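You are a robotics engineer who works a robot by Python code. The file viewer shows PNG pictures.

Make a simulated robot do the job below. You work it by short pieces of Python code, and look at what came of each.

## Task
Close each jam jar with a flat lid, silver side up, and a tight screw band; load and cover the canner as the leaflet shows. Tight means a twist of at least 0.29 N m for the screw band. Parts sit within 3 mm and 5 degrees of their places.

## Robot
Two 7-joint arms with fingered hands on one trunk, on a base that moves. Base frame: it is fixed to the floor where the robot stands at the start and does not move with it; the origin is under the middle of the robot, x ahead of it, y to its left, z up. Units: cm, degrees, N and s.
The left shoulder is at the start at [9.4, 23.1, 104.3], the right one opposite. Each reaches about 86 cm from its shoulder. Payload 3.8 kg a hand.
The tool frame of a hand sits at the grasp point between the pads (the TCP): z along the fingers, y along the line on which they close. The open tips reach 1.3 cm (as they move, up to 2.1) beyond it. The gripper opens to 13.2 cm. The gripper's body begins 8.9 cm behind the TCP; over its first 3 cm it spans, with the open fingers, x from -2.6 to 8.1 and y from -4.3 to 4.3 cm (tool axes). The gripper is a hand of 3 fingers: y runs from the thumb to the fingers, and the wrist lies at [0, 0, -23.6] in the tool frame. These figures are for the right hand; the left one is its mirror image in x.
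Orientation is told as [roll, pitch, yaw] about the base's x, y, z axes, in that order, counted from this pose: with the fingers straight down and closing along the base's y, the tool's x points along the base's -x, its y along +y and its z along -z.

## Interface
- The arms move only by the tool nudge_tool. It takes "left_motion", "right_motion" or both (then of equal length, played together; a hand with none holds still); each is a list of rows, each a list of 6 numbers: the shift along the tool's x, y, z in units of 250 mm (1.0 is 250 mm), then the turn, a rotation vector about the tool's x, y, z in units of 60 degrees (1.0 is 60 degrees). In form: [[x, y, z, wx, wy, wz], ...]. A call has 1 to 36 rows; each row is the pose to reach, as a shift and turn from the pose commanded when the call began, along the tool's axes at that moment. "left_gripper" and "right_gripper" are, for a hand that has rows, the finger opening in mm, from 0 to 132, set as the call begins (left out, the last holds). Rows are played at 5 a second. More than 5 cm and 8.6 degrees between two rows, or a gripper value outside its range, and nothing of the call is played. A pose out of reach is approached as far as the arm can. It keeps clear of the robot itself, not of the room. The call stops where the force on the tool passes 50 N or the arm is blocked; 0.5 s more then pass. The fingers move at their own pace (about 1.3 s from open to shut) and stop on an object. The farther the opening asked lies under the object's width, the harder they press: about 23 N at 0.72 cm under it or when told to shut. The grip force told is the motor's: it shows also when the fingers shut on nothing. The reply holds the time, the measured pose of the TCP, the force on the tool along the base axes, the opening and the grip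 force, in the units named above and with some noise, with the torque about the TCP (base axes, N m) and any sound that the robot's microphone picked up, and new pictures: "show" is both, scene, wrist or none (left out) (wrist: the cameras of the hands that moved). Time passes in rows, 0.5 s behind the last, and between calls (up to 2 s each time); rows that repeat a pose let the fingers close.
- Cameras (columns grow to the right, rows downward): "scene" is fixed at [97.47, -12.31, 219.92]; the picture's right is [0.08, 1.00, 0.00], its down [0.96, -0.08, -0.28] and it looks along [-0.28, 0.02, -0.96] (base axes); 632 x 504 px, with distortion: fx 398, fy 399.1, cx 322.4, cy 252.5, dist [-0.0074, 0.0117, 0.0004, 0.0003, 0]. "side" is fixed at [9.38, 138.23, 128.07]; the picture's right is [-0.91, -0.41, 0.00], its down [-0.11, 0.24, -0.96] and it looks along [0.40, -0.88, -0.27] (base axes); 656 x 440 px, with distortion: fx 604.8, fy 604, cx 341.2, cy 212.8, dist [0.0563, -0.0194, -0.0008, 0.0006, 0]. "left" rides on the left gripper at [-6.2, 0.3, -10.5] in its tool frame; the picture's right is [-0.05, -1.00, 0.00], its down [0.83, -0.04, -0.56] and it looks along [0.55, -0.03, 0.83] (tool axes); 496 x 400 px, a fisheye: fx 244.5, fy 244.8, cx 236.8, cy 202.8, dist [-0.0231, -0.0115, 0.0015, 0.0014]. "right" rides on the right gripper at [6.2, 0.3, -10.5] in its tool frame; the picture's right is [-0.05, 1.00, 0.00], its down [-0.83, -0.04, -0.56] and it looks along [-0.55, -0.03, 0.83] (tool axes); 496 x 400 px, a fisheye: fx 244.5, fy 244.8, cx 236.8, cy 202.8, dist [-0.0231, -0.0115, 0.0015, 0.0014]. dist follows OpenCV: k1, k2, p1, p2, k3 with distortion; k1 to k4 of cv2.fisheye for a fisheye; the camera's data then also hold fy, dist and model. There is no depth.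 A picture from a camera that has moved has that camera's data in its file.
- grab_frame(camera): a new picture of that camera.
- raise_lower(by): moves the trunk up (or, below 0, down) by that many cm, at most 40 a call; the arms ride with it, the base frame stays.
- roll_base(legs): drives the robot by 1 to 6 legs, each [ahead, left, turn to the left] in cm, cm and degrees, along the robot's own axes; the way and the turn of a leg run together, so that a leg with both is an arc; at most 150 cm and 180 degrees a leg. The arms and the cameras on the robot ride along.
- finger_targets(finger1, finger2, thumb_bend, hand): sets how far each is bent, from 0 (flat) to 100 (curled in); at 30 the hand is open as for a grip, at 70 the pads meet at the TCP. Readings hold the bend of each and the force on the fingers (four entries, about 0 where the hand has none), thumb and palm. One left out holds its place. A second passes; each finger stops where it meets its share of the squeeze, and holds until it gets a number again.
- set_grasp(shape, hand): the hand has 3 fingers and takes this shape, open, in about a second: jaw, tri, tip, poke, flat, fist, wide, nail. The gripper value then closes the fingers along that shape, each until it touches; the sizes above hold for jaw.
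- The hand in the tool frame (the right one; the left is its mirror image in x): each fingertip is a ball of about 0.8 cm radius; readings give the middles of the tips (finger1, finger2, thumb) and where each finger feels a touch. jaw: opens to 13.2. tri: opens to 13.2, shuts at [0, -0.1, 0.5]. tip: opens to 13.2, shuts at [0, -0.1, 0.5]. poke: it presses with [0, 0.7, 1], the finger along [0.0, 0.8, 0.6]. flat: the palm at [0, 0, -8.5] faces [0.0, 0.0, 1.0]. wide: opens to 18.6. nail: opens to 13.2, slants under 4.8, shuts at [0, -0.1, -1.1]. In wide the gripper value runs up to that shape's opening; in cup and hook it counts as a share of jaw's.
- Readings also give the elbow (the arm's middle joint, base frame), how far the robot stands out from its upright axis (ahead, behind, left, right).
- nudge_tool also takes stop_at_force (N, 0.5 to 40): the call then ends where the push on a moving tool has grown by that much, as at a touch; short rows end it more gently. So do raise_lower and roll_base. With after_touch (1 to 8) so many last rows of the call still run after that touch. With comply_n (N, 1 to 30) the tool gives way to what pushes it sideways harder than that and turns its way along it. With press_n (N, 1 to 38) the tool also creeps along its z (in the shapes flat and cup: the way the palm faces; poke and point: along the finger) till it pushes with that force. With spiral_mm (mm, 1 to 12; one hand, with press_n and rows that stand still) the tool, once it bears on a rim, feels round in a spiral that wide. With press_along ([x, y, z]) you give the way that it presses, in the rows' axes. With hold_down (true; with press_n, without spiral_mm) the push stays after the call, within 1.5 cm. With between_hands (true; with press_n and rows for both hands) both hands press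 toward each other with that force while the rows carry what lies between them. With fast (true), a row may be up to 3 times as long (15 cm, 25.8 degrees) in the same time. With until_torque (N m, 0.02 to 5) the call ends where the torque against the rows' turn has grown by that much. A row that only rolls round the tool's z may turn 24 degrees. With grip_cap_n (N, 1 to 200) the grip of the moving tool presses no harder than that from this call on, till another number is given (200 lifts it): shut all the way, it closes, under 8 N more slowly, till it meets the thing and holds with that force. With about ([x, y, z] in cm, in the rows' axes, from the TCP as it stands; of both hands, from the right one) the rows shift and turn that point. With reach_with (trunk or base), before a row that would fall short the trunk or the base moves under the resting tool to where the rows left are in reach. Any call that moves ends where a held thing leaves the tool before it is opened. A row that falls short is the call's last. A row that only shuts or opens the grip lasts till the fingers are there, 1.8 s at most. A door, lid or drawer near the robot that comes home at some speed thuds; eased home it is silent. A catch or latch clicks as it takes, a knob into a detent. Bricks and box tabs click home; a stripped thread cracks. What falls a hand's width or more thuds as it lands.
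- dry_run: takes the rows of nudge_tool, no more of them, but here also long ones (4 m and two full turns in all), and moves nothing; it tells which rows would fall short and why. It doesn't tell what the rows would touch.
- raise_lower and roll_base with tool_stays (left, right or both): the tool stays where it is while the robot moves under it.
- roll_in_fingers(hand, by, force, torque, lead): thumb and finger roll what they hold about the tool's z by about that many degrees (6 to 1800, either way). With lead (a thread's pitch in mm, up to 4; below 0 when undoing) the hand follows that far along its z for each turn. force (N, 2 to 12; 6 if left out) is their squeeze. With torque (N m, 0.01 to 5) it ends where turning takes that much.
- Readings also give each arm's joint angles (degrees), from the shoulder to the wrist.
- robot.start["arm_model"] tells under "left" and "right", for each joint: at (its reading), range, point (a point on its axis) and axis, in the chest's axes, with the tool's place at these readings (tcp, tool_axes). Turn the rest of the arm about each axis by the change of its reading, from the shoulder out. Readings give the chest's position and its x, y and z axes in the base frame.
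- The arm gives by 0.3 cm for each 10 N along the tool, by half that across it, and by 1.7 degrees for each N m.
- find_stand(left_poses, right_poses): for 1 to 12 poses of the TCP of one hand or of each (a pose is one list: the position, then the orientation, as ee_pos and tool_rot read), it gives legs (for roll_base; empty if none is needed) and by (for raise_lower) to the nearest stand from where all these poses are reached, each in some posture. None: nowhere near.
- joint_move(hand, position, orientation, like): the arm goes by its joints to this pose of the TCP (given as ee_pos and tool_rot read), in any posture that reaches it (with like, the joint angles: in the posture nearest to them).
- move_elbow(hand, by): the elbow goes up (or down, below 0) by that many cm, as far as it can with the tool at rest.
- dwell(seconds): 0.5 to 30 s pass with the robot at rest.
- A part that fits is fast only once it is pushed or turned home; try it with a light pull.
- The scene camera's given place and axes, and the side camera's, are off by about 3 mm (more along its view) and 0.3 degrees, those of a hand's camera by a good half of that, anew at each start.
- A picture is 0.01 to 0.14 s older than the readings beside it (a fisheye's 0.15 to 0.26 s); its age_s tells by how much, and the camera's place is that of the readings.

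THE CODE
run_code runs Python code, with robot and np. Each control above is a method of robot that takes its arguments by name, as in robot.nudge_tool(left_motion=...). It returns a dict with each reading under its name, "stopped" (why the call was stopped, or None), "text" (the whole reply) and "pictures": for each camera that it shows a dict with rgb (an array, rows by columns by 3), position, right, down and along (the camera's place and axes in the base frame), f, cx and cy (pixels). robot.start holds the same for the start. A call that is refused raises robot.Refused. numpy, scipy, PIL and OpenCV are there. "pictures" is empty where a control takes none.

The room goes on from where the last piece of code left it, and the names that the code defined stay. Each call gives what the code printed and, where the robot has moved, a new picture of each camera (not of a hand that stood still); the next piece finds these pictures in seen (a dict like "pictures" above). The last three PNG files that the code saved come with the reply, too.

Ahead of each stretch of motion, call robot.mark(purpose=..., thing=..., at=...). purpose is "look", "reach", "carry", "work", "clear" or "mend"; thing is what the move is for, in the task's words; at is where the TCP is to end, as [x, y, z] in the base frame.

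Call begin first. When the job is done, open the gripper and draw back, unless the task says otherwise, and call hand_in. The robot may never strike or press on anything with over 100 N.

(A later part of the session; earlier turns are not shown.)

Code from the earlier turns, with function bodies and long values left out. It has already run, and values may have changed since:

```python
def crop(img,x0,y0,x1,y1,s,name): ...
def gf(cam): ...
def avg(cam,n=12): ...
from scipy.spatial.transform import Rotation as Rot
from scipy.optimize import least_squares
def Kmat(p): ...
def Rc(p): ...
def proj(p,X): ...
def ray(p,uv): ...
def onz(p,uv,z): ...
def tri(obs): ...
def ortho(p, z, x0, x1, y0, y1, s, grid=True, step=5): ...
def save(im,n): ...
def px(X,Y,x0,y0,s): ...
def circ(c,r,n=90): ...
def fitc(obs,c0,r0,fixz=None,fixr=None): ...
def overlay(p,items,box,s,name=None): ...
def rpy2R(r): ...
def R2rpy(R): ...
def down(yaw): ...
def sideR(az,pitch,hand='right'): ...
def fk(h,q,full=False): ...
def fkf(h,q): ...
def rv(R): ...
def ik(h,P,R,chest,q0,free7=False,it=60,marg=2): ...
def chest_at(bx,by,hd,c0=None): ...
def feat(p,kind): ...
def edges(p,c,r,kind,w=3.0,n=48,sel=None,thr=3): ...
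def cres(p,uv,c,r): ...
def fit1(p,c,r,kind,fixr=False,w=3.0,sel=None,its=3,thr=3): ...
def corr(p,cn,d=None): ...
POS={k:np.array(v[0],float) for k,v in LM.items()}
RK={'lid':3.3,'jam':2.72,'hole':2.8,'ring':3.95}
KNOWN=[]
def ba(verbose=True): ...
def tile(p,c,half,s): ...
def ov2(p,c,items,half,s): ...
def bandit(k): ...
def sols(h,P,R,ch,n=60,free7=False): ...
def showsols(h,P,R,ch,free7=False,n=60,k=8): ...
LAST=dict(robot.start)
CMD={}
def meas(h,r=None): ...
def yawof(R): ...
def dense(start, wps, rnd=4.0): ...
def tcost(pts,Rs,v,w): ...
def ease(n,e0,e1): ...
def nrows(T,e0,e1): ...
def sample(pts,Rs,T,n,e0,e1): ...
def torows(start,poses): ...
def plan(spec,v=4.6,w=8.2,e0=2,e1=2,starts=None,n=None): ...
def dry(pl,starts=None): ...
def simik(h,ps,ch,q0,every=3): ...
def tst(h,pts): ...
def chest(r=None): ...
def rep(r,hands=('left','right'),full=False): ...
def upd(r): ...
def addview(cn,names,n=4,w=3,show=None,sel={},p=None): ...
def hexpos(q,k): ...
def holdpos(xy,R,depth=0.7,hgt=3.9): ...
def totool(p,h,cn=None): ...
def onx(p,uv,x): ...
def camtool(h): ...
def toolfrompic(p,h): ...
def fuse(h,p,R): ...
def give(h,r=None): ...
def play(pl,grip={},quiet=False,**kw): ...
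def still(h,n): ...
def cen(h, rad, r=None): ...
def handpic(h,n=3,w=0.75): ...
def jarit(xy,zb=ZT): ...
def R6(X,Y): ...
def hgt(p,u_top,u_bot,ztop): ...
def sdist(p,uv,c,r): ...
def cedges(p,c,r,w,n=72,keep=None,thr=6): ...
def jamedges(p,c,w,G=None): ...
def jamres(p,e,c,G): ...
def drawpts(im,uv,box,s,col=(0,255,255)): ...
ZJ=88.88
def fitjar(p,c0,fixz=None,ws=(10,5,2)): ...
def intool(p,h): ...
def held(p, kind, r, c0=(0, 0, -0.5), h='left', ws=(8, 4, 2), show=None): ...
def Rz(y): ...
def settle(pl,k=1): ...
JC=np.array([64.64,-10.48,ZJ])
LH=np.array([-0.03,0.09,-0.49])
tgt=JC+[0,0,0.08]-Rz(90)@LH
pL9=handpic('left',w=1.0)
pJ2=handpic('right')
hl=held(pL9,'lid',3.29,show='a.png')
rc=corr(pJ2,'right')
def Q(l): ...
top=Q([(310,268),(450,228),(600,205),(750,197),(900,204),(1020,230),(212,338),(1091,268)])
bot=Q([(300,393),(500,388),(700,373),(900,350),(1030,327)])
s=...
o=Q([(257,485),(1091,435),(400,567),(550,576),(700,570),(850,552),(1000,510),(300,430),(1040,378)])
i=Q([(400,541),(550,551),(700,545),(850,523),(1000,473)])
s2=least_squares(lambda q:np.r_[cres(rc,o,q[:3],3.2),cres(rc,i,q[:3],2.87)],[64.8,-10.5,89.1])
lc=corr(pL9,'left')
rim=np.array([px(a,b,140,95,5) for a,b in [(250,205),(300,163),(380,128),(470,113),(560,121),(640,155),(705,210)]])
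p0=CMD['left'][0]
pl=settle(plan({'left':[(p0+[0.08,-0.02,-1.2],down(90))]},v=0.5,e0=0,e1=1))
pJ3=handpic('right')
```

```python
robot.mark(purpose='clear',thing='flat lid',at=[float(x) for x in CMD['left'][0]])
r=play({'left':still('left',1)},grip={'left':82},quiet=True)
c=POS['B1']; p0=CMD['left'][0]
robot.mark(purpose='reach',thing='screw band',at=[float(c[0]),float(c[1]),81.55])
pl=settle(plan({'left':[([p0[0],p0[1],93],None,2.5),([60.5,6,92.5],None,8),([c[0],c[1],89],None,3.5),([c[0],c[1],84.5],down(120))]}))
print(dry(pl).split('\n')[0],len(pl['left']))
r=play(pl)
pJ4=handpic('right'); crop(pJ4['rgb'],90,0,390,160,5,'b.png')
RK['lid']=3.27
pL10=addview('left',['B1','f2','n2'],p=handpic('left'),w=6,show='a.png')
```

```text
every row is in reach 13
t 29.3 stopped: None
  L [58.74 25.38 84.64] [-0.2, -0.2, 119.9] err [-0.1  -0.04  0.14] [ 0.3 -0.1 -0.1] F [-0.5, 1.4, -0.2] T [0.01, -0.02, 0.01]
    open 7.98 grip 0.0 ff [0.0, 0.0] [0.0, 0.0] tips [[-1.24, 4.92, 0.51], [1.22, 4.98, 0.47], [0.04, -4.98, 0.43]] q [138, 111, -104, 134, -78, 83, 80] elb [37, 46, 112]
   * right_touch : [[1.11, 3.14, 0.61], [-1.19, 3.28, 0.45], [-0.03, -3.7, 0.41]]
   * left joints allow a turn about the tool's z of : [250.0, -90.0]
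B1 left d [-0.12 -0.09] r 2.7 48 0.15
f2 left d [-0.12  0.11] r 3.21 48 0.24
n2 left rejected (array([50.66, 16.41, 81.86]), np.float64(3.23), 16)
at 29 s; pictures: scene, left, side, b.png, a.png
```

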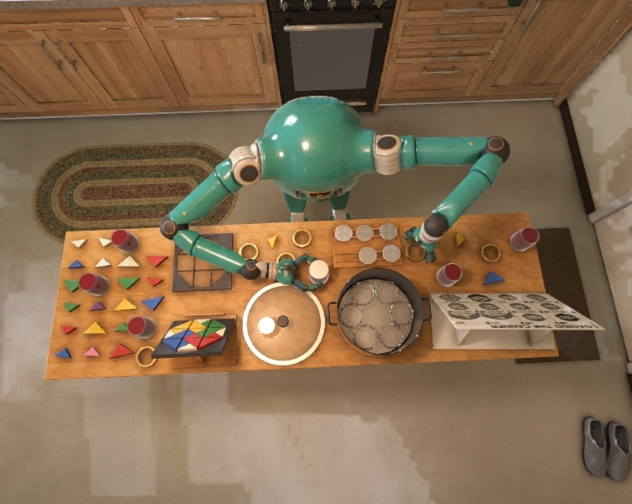

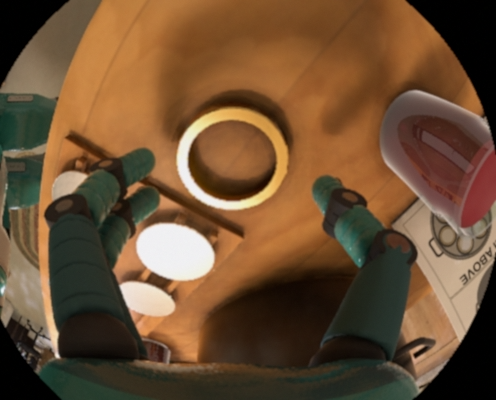

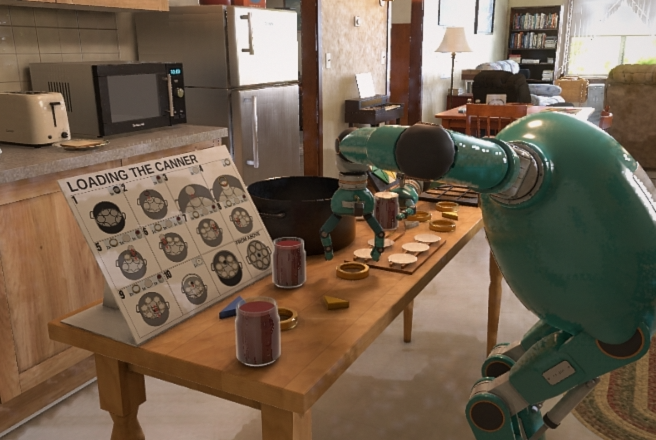

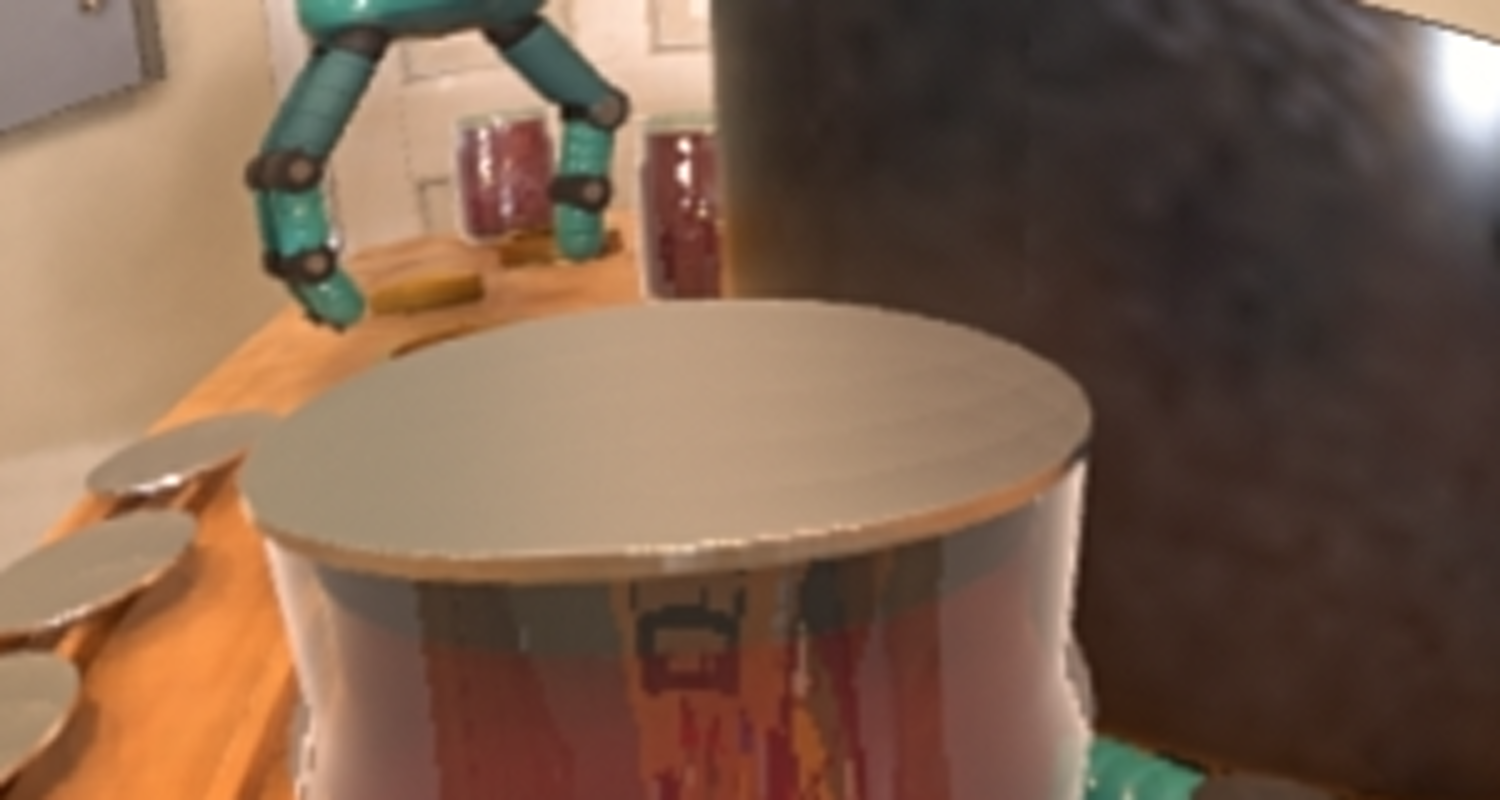

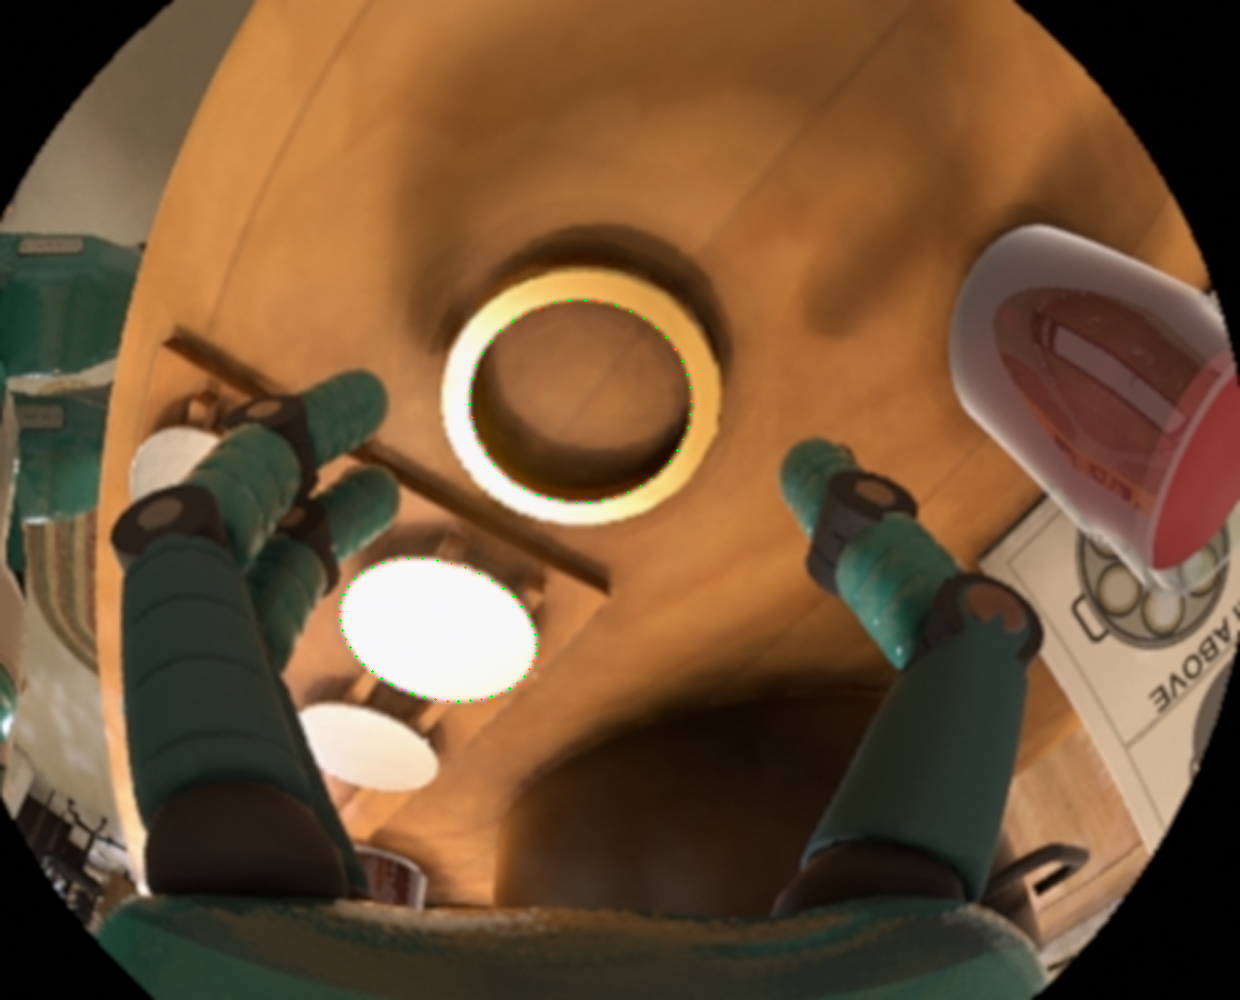

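```python
pL10['sig']=2.5
KNOWN[:]=[('J1',None,88.22,0.08)]
ba()
c=(POS['B1']+np.array([58.74,25.37,0]))/2
pl=plan({'left':[([c[0],c[1],81.55],down(120))]},v=1.6,e0=1,e1=1)
r=play(pl)
r=play({'left':still('left',1)},grip={'left':57})
pL11=handpic('left',w=1.0)
print(held(pL11,'hole',2.72,c0=(0,0,-0.1),show='a.png'))
```

```text
scene [ 0.16  0.05 -0.42  0.03  0.15 -0.07]
side [-0.09  0.01 -0.01 -0.06 -0.21  0.02]
left [ 0.2   0.03  0.12 -0.07 -0.09  0.04]
right [ 0.1   0.12 -0.21 -0.15  0.16  0.06]
hole z 81.47+-0.10 r 2.74
jam z 88.23+-0.08 r 2.76
lid z 81.86+-0.10 r 3.29
B1 [58.85 25.35]+-0.06; B2 [61.56 52.6 ]+-0.10; B3 [ 50.33 -15.73]+-0.08; B4 [ 58.94 -22.07]+-0.09; B5 [ 54.29 -35.38]+-0.11; B6 [ 88.31 -70.91]+-0.21; J1 [52.59 35.32]+-0.13; J2 [69.05 35.06]+-0.09; J3 [58.04 64.46]+-0.16; J4 [ 47.4  -79.24]+-0.23; J5 [ 62.42 -89.03]+-0.25; J6 [ 78.58 -71.72]+-0.20; f0 [59.13 -0.13]+-0.06; f1 [59.09  7.71]+-0.06; f2 [59.03 16.32]+-0.06; n0 [49.96 -0.3 ]+-0.07; n1 [50.39  7.5 ]+-0.06; n2 [50.6  16.31]+-0.06
rms 0.201
t 30.4 stopped: None
  L [58.75 25.46 81.65] [-0.3, -0.1, 119.9] err [-0.04  0.1   0.1 ] [ 0.2 -0.2 -0.1] F [-0.8, 0.2, -0.3] T [0.0, 0.01, 0.0]
    open 7.98 grip 0.0 ff [0.1, 0.1] [0.0, 0.1] tips [[-1.24, 4.92, 0.51], [1.22, 4.98, 0.47], [0.04, -4.98, 0.43]] q [134, 110, -106, 135, -83, 78, 80] elb [38, 46, 111]
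   * right_touch : [[1.17, 3.23, 0.44], [-1.2, 3.33, 0.56], [0.01, -3.66, 0.38]]
   * left joints allow a turn about the tool's z of : [250.0, -90.0]
t 31.5 stopped: None
  L [58.74 25.47 81.64] [-0.3, -0.1, 120.0] err [-0.05  0.1   0.07] [ 0.2 -0.2  0. ] F [-0.3, -0.2, -1.4] T [0.0, -0.01, 0.01]
    open 6.26 grip 20.7 ff [11.0, 11.4] [22.3, 0.1] tips [[-1.2, 4.12, 0.5], [1.16, 4.23, 0.47], [-0.01, -3.9, 0.37]] q [134, 110, -106, 135, -83, 78, 80] elb [38, 46, 111]
   * left_mean force : [0.14, -0.11, -0.15]
   * left_touch : [[-1.01, 3.64, 0.54], [0.91, 3.68, 0.45], [0.05, -3.36, 0.23]]
   * right_mean force : [0.6, -0.02, 0.01]
   * right_touch : [[1.08, 3.23, 0.51], [-1.21, 3.3, 0.57], [0.06, -3.67, 0.42]]
   * left joints allow a turn about the tool's z of : [250.0, -90.0]
(array([-0.03,  0.13,  0.13]), 72, 0.11)
at 31 s; pictures: scene, left, side, a.png
```

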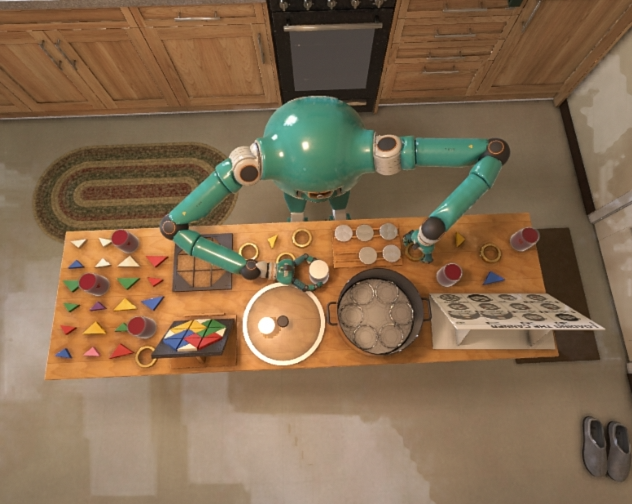

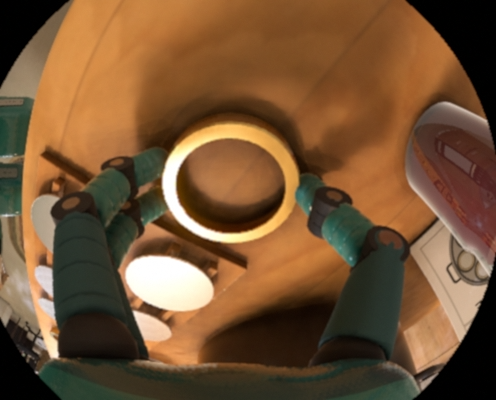

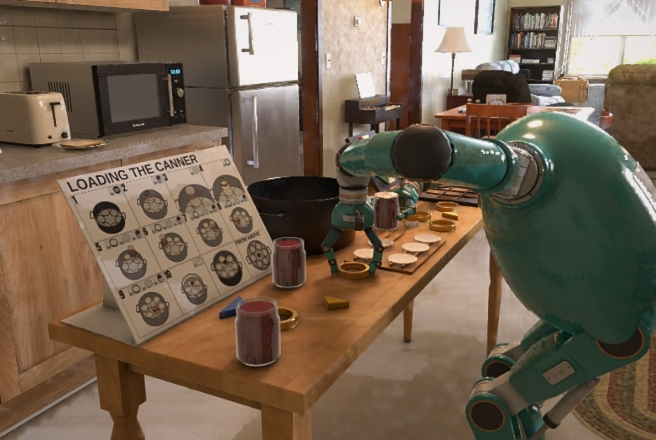

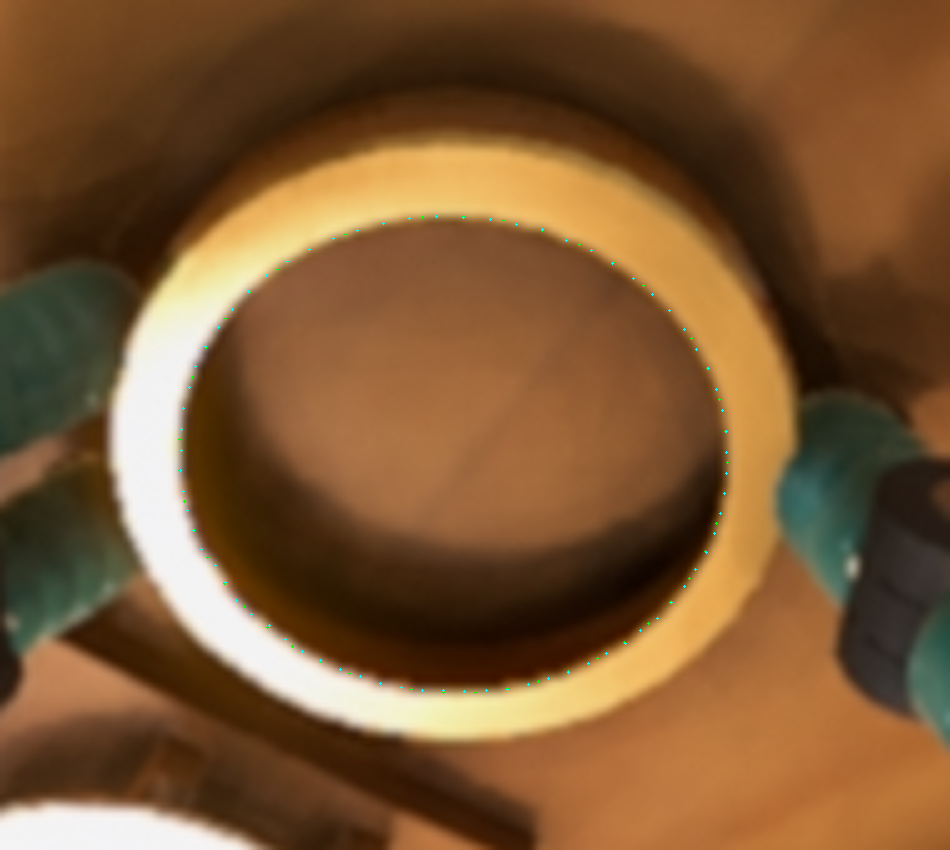

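```python
BH=np.array([-0.03,0.13,0.05])
JC=np.array([64.68,-10.48,ZJ])
tgt=JC-Rz(162)@BH; p0=CMD['left'][0]
robot.mark(purpose='carry',thing='screw band',at=[float(tgt[0]),float(tgt[1]),90.0])
pl=settle(plan({'left':[([p0[0],p0[1],88],None,4),([60,6,93],None,8),([tgt[0],tgt[1],94],down(162),2.2),([tgt[0],tgt[1],91.3],down(162))]},e1=3))
print(dry(pl).split('\n')[0],len(pl['left']))
r=play(pl)
pL12=handpic('left',w=1.0); pJ5=handpic('right')
print(held(pL12,'hole',2.72,c0=(0,0,0),show='a.png'))
crop(pJ5['rgb'],90,0,390,160,5,'b.png')
```

```text
every row is in reach 14
t 34.6 stopped: None
  L [ 64.84 -10.37  91.16] [0.1, 0.2, 162.0] err [ 0.15 -0.02 -0.14] [-0.2 -0.2 -0. ] F [0.3, -0.3, -0.7] T [0.03, 0.0, 0.02]
    open 6.32 grip 18.6 ff [9.4, 10.1] [19.5, 0.0] tips [[-1.14, 4.03, 0.49], [1.16, 4.23, 0.47], [-0.01, -3.9, 0.37]] q [151, 43, -98, 103, -60, 75, 156] elb [59, 18, 121]
   * left_touch : [[-0.94, 3.48, 0.5], [0.99, 3.7, 0.48], [0.0, -3.31, 0.3]]
   * right_touch : [[1.13, 3.23, 0.54], [-1.18, 3.34, 0.54], [0.01, -3.73, 0.41]]
   * left joints allow a turn about the tool's z of : [330.0, -30.0]
(array([-0.04,  0.11,  0.11]), 56, 0.11)
at 35 s; pictures: scene, left, side, a.png, b.png
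```

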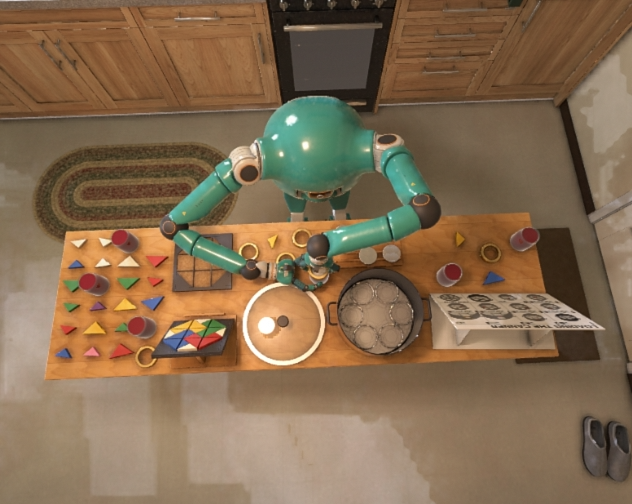

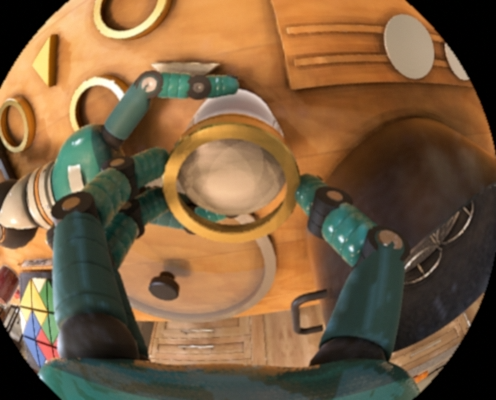

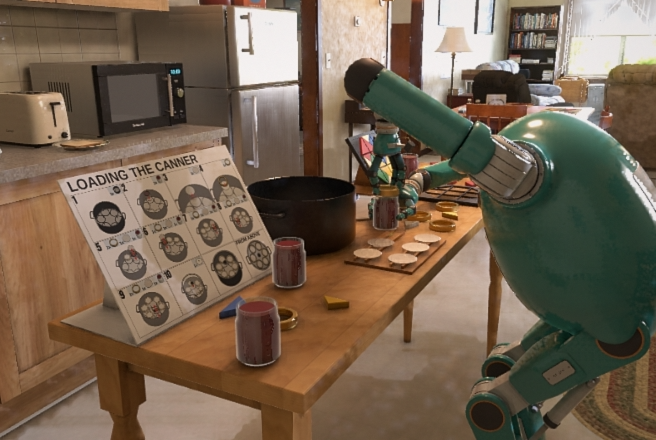

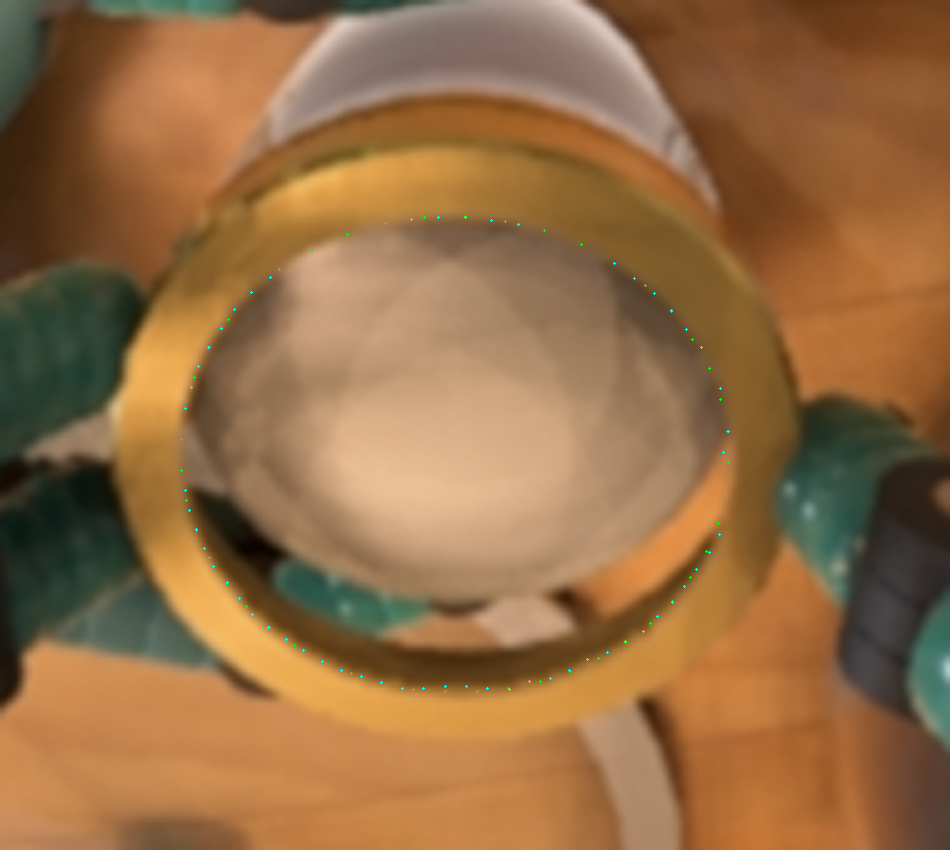

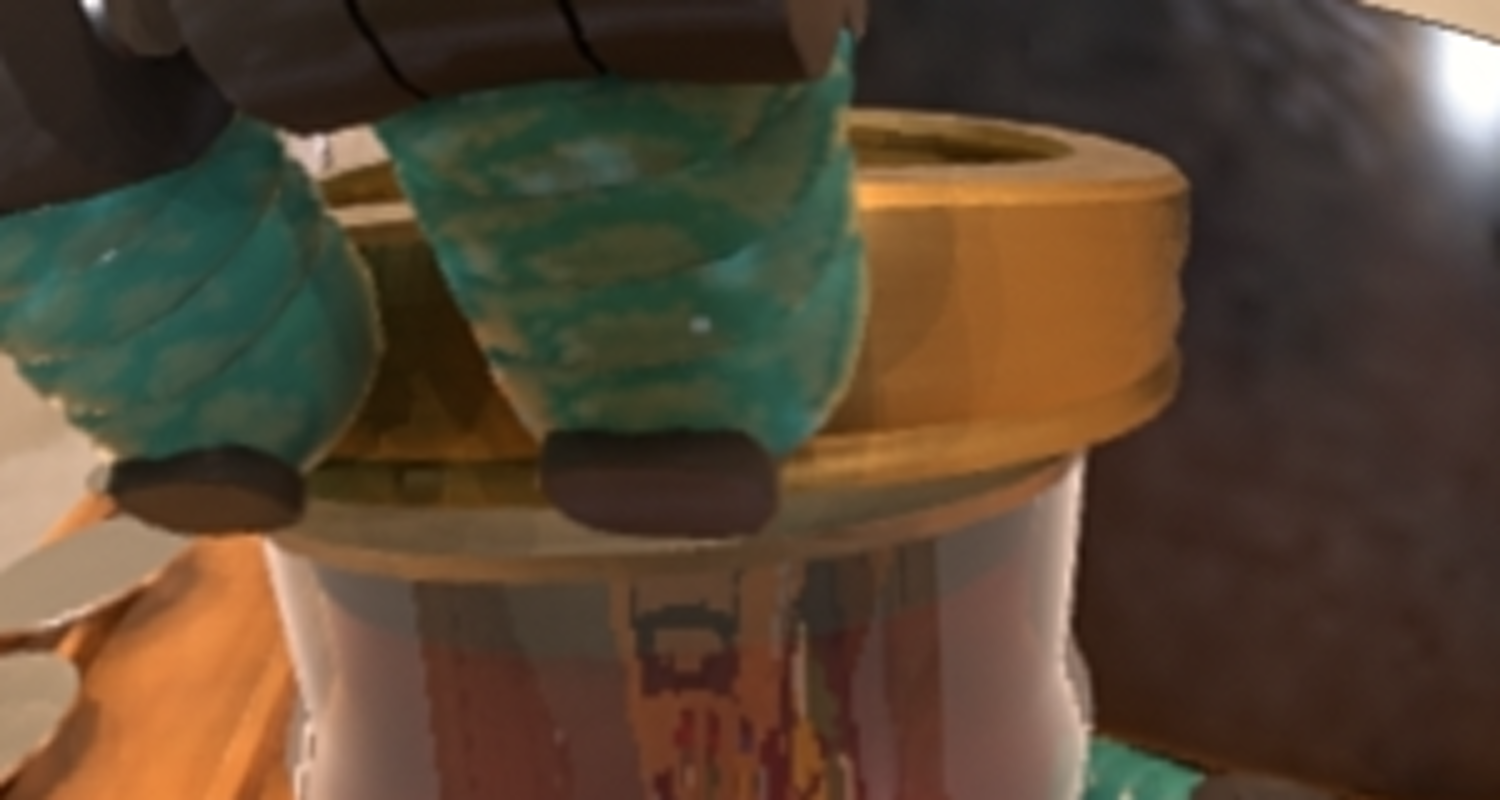

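```python
lc=corr(pL12,'left'); P_,R_=pL12['tool']
def Ql(l): return np.array([px(a,b,140,95,5) for a,b in l])
e=Ql([(240,505),(330,568),(470,601),(580,572),(660,520),(725,440)])
for z in (89.0,89.1): print('lid',z,least_squares(lambda q:cres(lc,e,np.r_[q,z],3.25),[64.6,-10.5]).x)
print('band',P_+Rz(162)@np.array([-0.04,0.11,0.11]))
q=intool(pL12,'left')
s=least_squares(lambda x:np.r_[cres(q,Ql([(455,90),(330,115),(250,170),(600,125),(700,205)]),[-0.04,0.11,x[0]]*np.ones(3),x[1]),cres(q,Ql([(112,440),(160,600),(300,705),(470,738),(620,700),(740,620)]),np.array([-0.04,0.11,0.08]),x[1])],[-1.4,3.6]); print('band bottom, r',s.x,s.fun)
rc=corr(pJ5,'right')
s=least_squares(lambda x:np.r_[cres(rc,Q([(420,503),(800,490),(950,478),(1100,443),(1180,385)]),x[:3],3.62),cres(rc,Q([(1189,195),(900,207),(380,222),(1050,205)]),x[:3]+[0,0,1.42],3.6),cres(rc,Q([(900,111),(1020,120),(1130,146)]),x[:3]+[0,0,1.55],3.55)],[64.7,-10.5,90]); print('band in R',s.x,s.fun)
rc=corr(pJ4,'right')
s=least_squares(lambda x:np.r_[cres(rc,Q([(243,480),(320,398),(450,340),(600,308),(750,299),(900,311),(1030,355),(1091,420)]),x[:3]+[0,0,.17],3.25),cres(rc,Q([(350,568),(550,585),(700,578),(850,557),(1000,515)]),x[:3],3.25)],[64.7,-10.5,89.1]); print('lid in R',s.x,s.fun)
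```

```text
lid 89.0 [ 64.68 -10.46]
lid 89.1 [ 64.61 -10.44]
band [ 64.72 -10.47  91.39]
band bottom, r [-1.61  3.46] [-0.49 -0.34  0.9   0.11  0.8   0.34 -1.12 -0.05  0.08  0.7  -1.1 ]
band in R [ 64.69 -11.06  89.8 ] [ 2.11 -0.29 -1.74 -1.24  0.47 -2.74 -4.58  1.17 -4.48  3.52  3.01  4.72]
lid in R [ 64.67 -10.53  88.99] [ 0.13  0.17 -0.55 -0.55 -0.39 -0.5   0.53  0.24  0.55 -0.23 -0.58 -0.44
  0.13]
at 35 s; pictures: none, as the robot has not moved
```

```python
p0=CMD['left'][0]+[-0.04,0.0,0]
robot.mark(purpose='carry',thing='screw band',at=[float(p0[0]),float(p0[1]),89.4])
zs=np.r_[np.arange(90.9,89.9,-0.35),np.arange(89.95,88.9,-0.15)]
r=play({'left':[(np.array([p0[0],p0[1],z]),down(162)) for z in zs]},stop_at_force=4)
print(r['text'].split('\n')[0:3], LAST['right_wrist_force'],CMD['left'][0])
pJ6=handpic('right'); crop(pJ6['rgb'],90,0,390,160,5,'b.png')
```

```text
t 35.8 stopped: stopped in row 4 (left hand): the force on the tool changed by as much as was asked; the commanded pose now lies on the row's line, as far along as the tool got
  L [ 64.73 -10.3   90.73] [0.2, 0.2, 161.9] err [0.06 0.05 1.68] [-0.3 -0.1 -0.1] F [-0.2, -0.8, 1.7] T [-0.02, 0.01, 0.04]
    open 6.26 grip 18.4 ff [9.3, 10.1] [19.1, 0.1] tips [[-1.14, 4.03, 0.49], [1.19, 4.1, 0.49], [-0.01, -3.9, 0.37]] q [150, 43, -98, 103, -60, 74, 156] elb [59, 18, 121]
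   * left_touch : [[-0.94, 3.45, 0.46], [0.91, 3.56, 0.49], [-0.04, -3.49, 0.32]]
   * right_touch : [[1.15, 3.23, 0.42], [-1.18, 3.21, 0.45], [-0.02, -3.75, 0.35]]
   * left joints allow a turn about the tool's z of : [330.0, -30.0]
['time_s: 35.8', 'left_ee_pos: [64.73, -10.3, 90.73]', 'left_tool_rot: [0.2, 0.2, 161.9]'] [0.2, 0.3, 0.5] [ 64.73 -10.29  90.68]
at 36 s; pictures: scene, left, side, b.png
```

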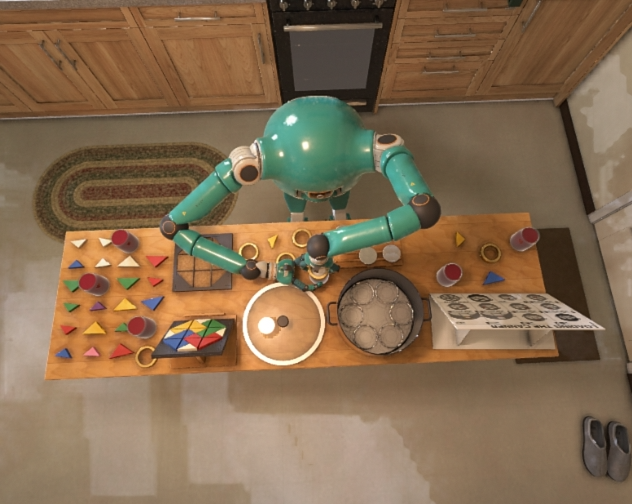

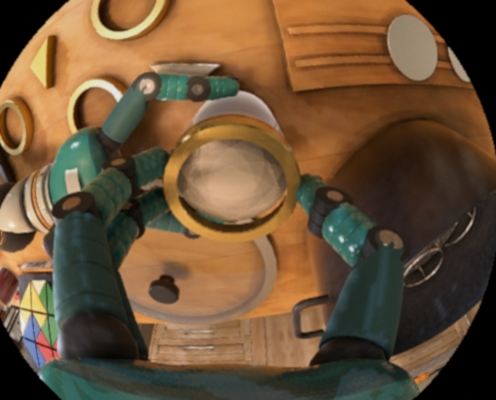

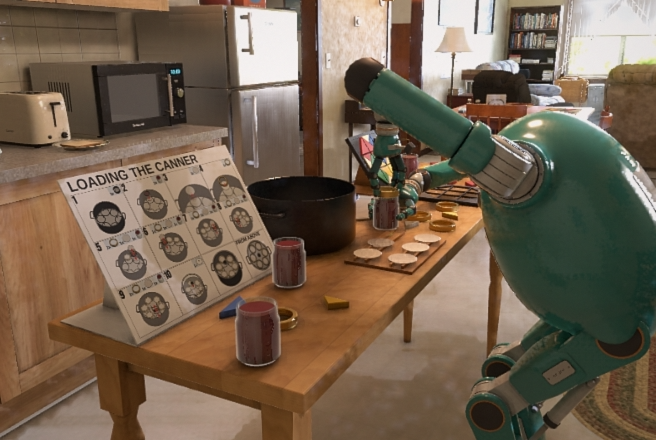

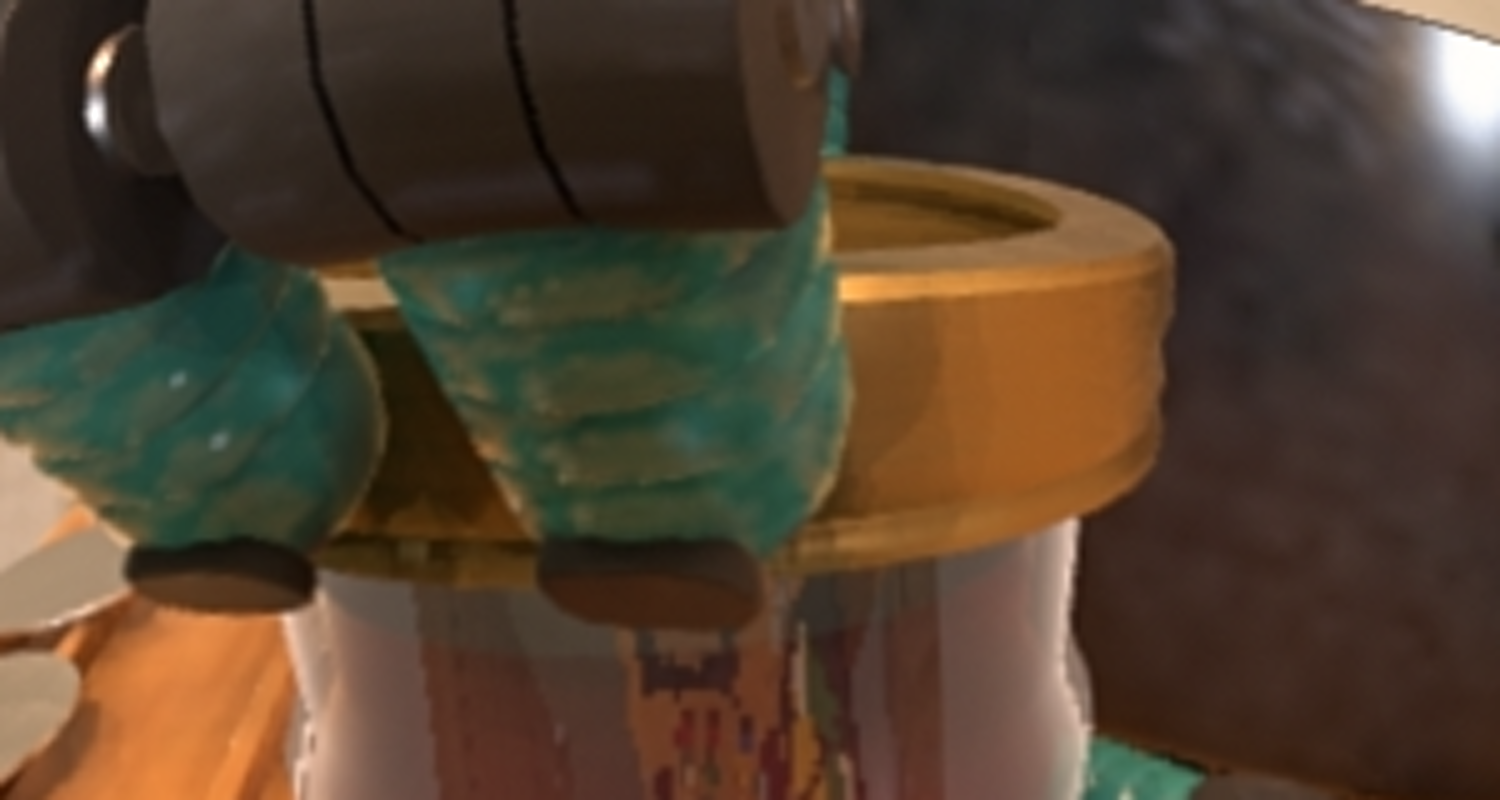

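```python
pL13=handpic('left',n=10,w=1.0)
g=lambda im:(255*(im/255.)**0.6).astype(np.uint8)
crop(g(pL13['rgb']),155,85,315,250,8,'a.png')
crop(g(pL11['rgb']),155,105,315,250,8,'b.png')
print(LAST['left_wrist_force'],LAST['left_wrist_torque'])
```

```text
[-0.2, -0.8, 1.7] [-0.02, 0.01, 0.04]
at 36 s; pictures: a.png, b.png
```

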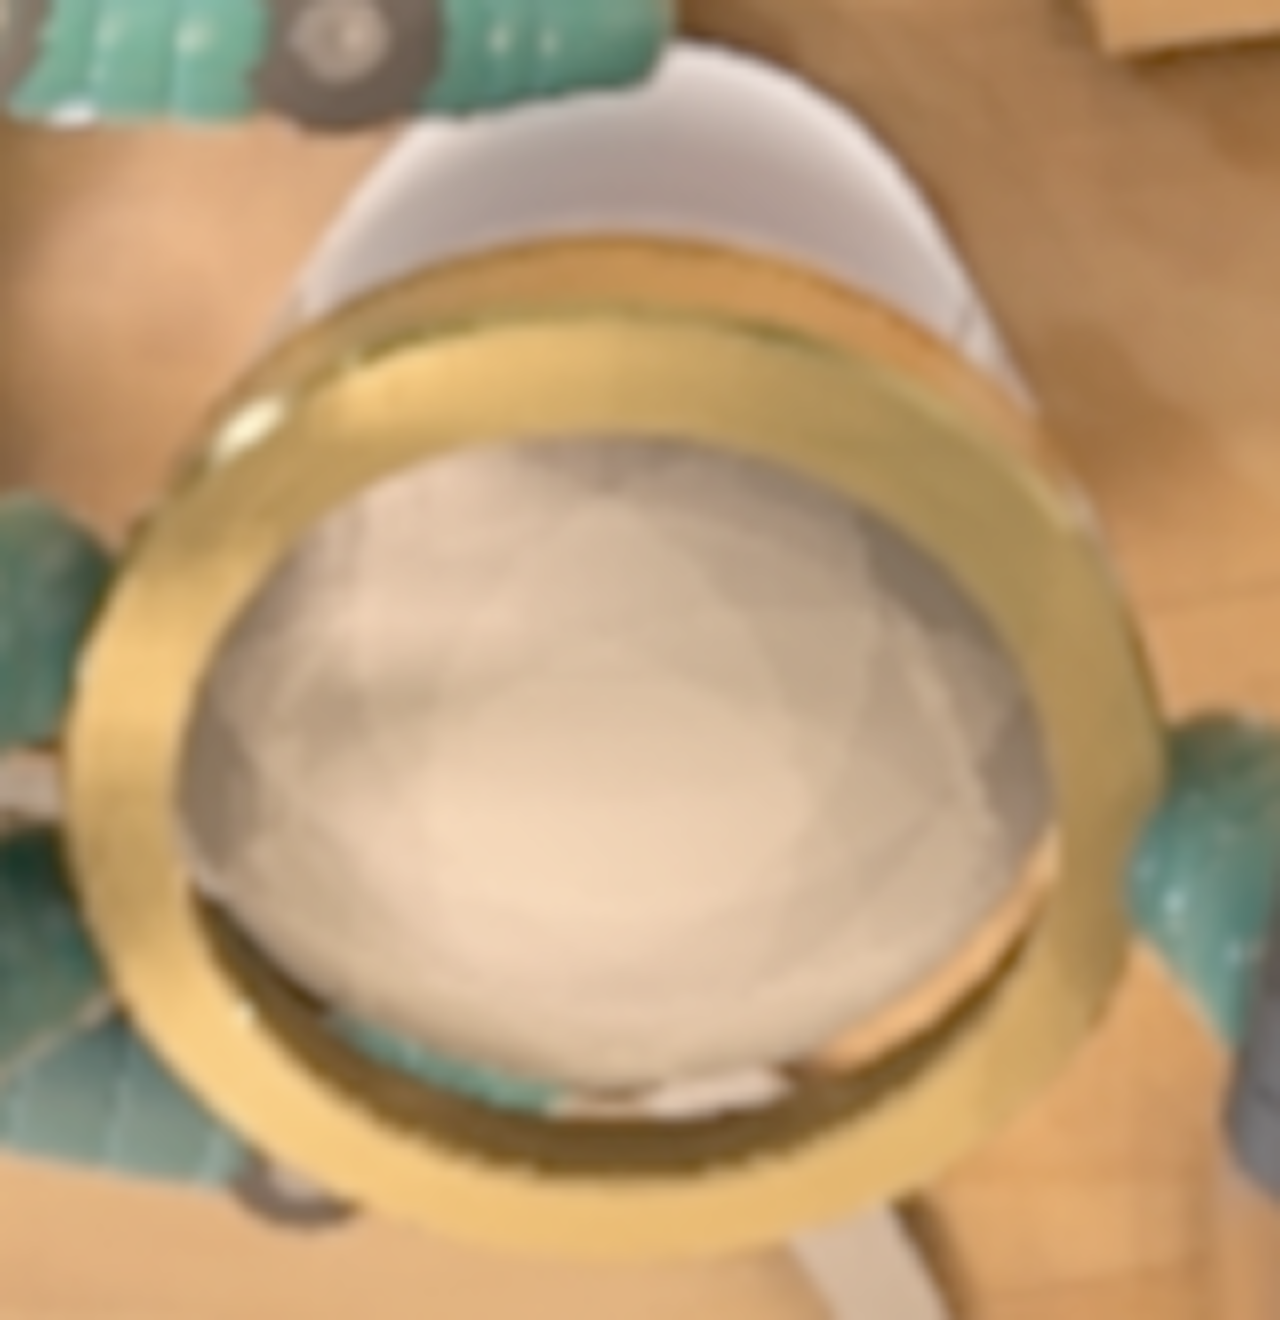

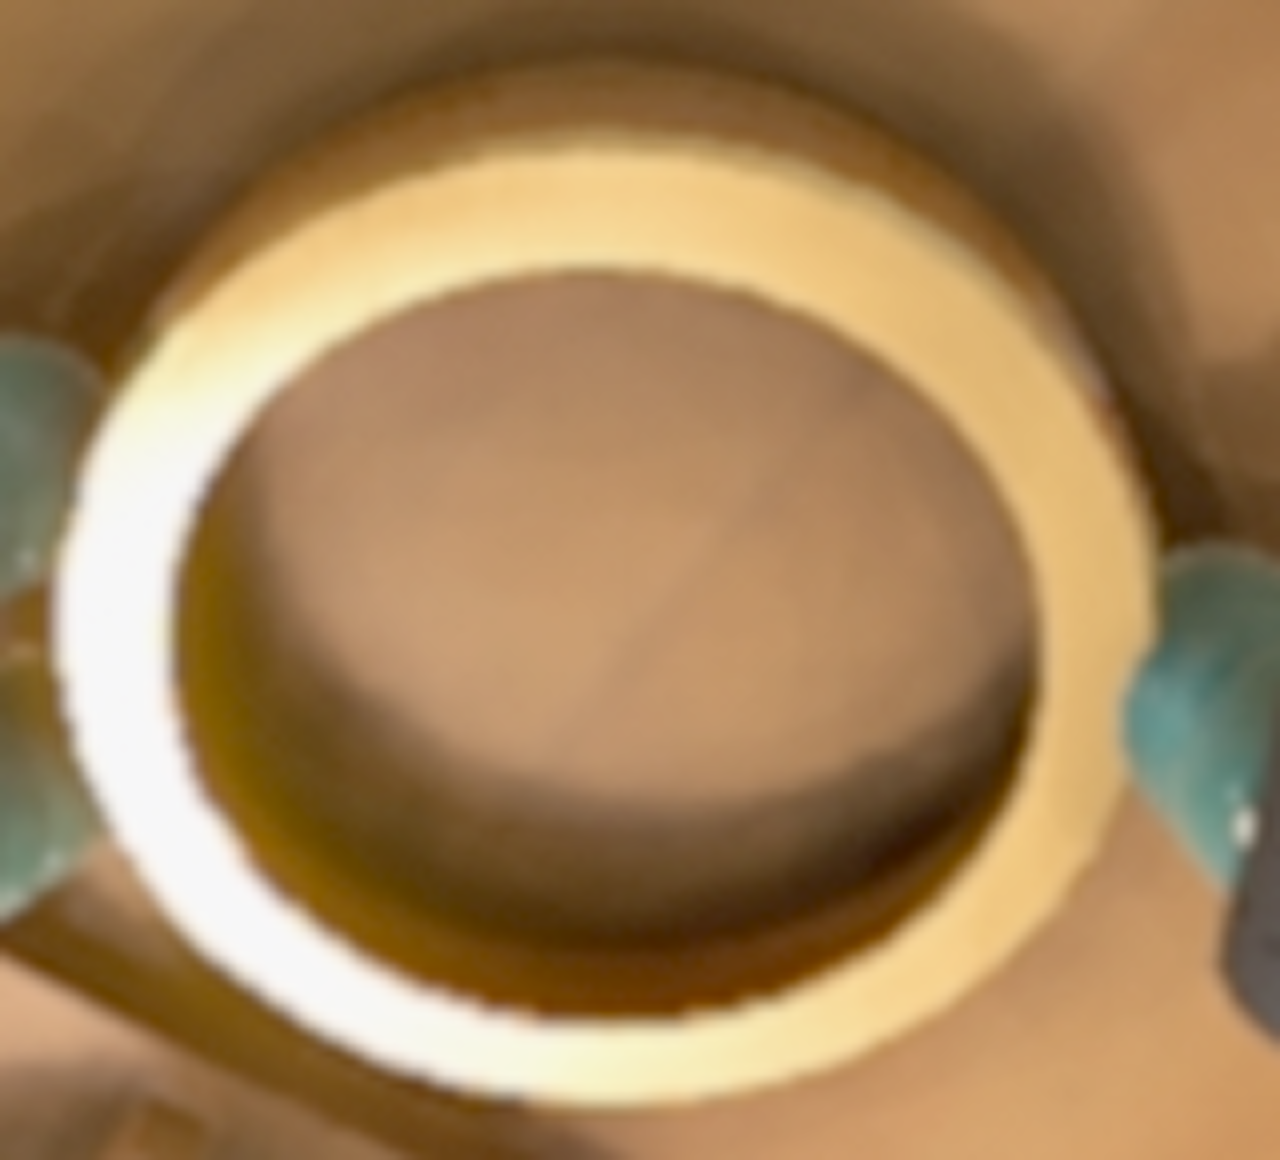

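```python
q=intool(pL13,'left'); rc=corr(pJ2,'right')
def A(l): return np.array([px(a,b,155,85,8) for a,b in l])
hole=A([(176,800),(215,640),(330,510),(470,447),(610,434),(760,455),(900,530),(1010,660),(1056,800),(1035,950),(930,1075),(800,1145),(620,1178),(450,1150),(300,1070),(205,940)])
inb=A([(350,1040),(450,1092),(550,1115),(650,1120),(750,1108),(850,1065),(950,995),(1030,910)])
lide=A([(200,880),(260,950),(330,1010),(450,1058),(610,1087),(760,1062),(860,1015),(950,950),(1020,872)])
outb=A([(300,330),(400,277),(500,243),(610,231),(720,240),(850,285),(950,345),(1035,425)])
outt=A([(62,800),(100,980),(200,1120),(400,1228),(620,1262),(800,1228),(1000,1120)])
rb=Q([(330,568),(430,586),(520,590),(800,577),(900,564),(1000,541),(1100,508),(1150,472)])
rt_=Q([(840,156),(950,166),(1060,187),(1140,220)]); rh=Q([(840,168),(940,178),(1020,200),(1057,220),(850,251),(950,241),(1030,230)]); rs=Q([(1172,265)])
def res(x):
    b=x[:3]; H,ro,ri,rh_=x[3:7]; bR=x[7:10]; e=np.array([0,0,1.])
    return np.r_[cres(q,hole,b,rh_),cres(q,inb,b-H*e,ri),cres(q,outb,b-(H-.05)*e,ro),cres(q,outt,b-0.06*e,ro-.04),
      cres(rc,rb,bR-H*e,ro-.02),cres(rc,rt_,bR,ro-.1),cres(rc,rh,bR,rh_),cres(rc,rs,bR-.15*e,ro),(rh_-2.72)/0.02]
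s=least_squares(res,[0,.1,.1,1.6,3.55,3.3,2.72,64.8,-10.5,90.8]); x=s.x; print(x,np.abs(s.fun).max())
for gap in (0,0.1,0.2):
    t=least_squares(lambda y:cres(q,lide,np.r_[y,x[2]-x[3]-gap],3.25),[0,0]); print(gap,'band-lid (base)',Rz(162)[:2,:2]@(x[:2]-t.x),np.abs(t.fun).max())
print('R: band bottom - jar top',x[7:10]-[0,0,x[3]]-[64.73,-10.54,89.06])
overlay(rc,[],(90,0,390,160),5); pp=dict(rc); pp['rgb']=pJ6['rgb']
overlay(pp,[(x[7:10],x[6]),(x[7:10]-[0,0,x[3]],x[4]),(np.array([64.73,-10.54,89.06]),3.2),(np.array([64.73,-10.54,87.6]),3.2)],(90,0,390,160),5,'b.png');
```

```text
[ -0.08   0.09   0.08   1.6    3.53   3.38   2.72  64.91 -10.56  90.68] 1.9276478969537627
0 band-lid (base) [0.21 0.05] 0.6965555393245237
0.1 band-lid (base) [0.13 0.07] 0.8967398821931833
0.2 band-lid (base) [0.04 0.1 ] 1.0989992896934924
R: band bottom - jar top [ 0.18 -0.02  0.01]
at 36 s; pictures: b.png
```

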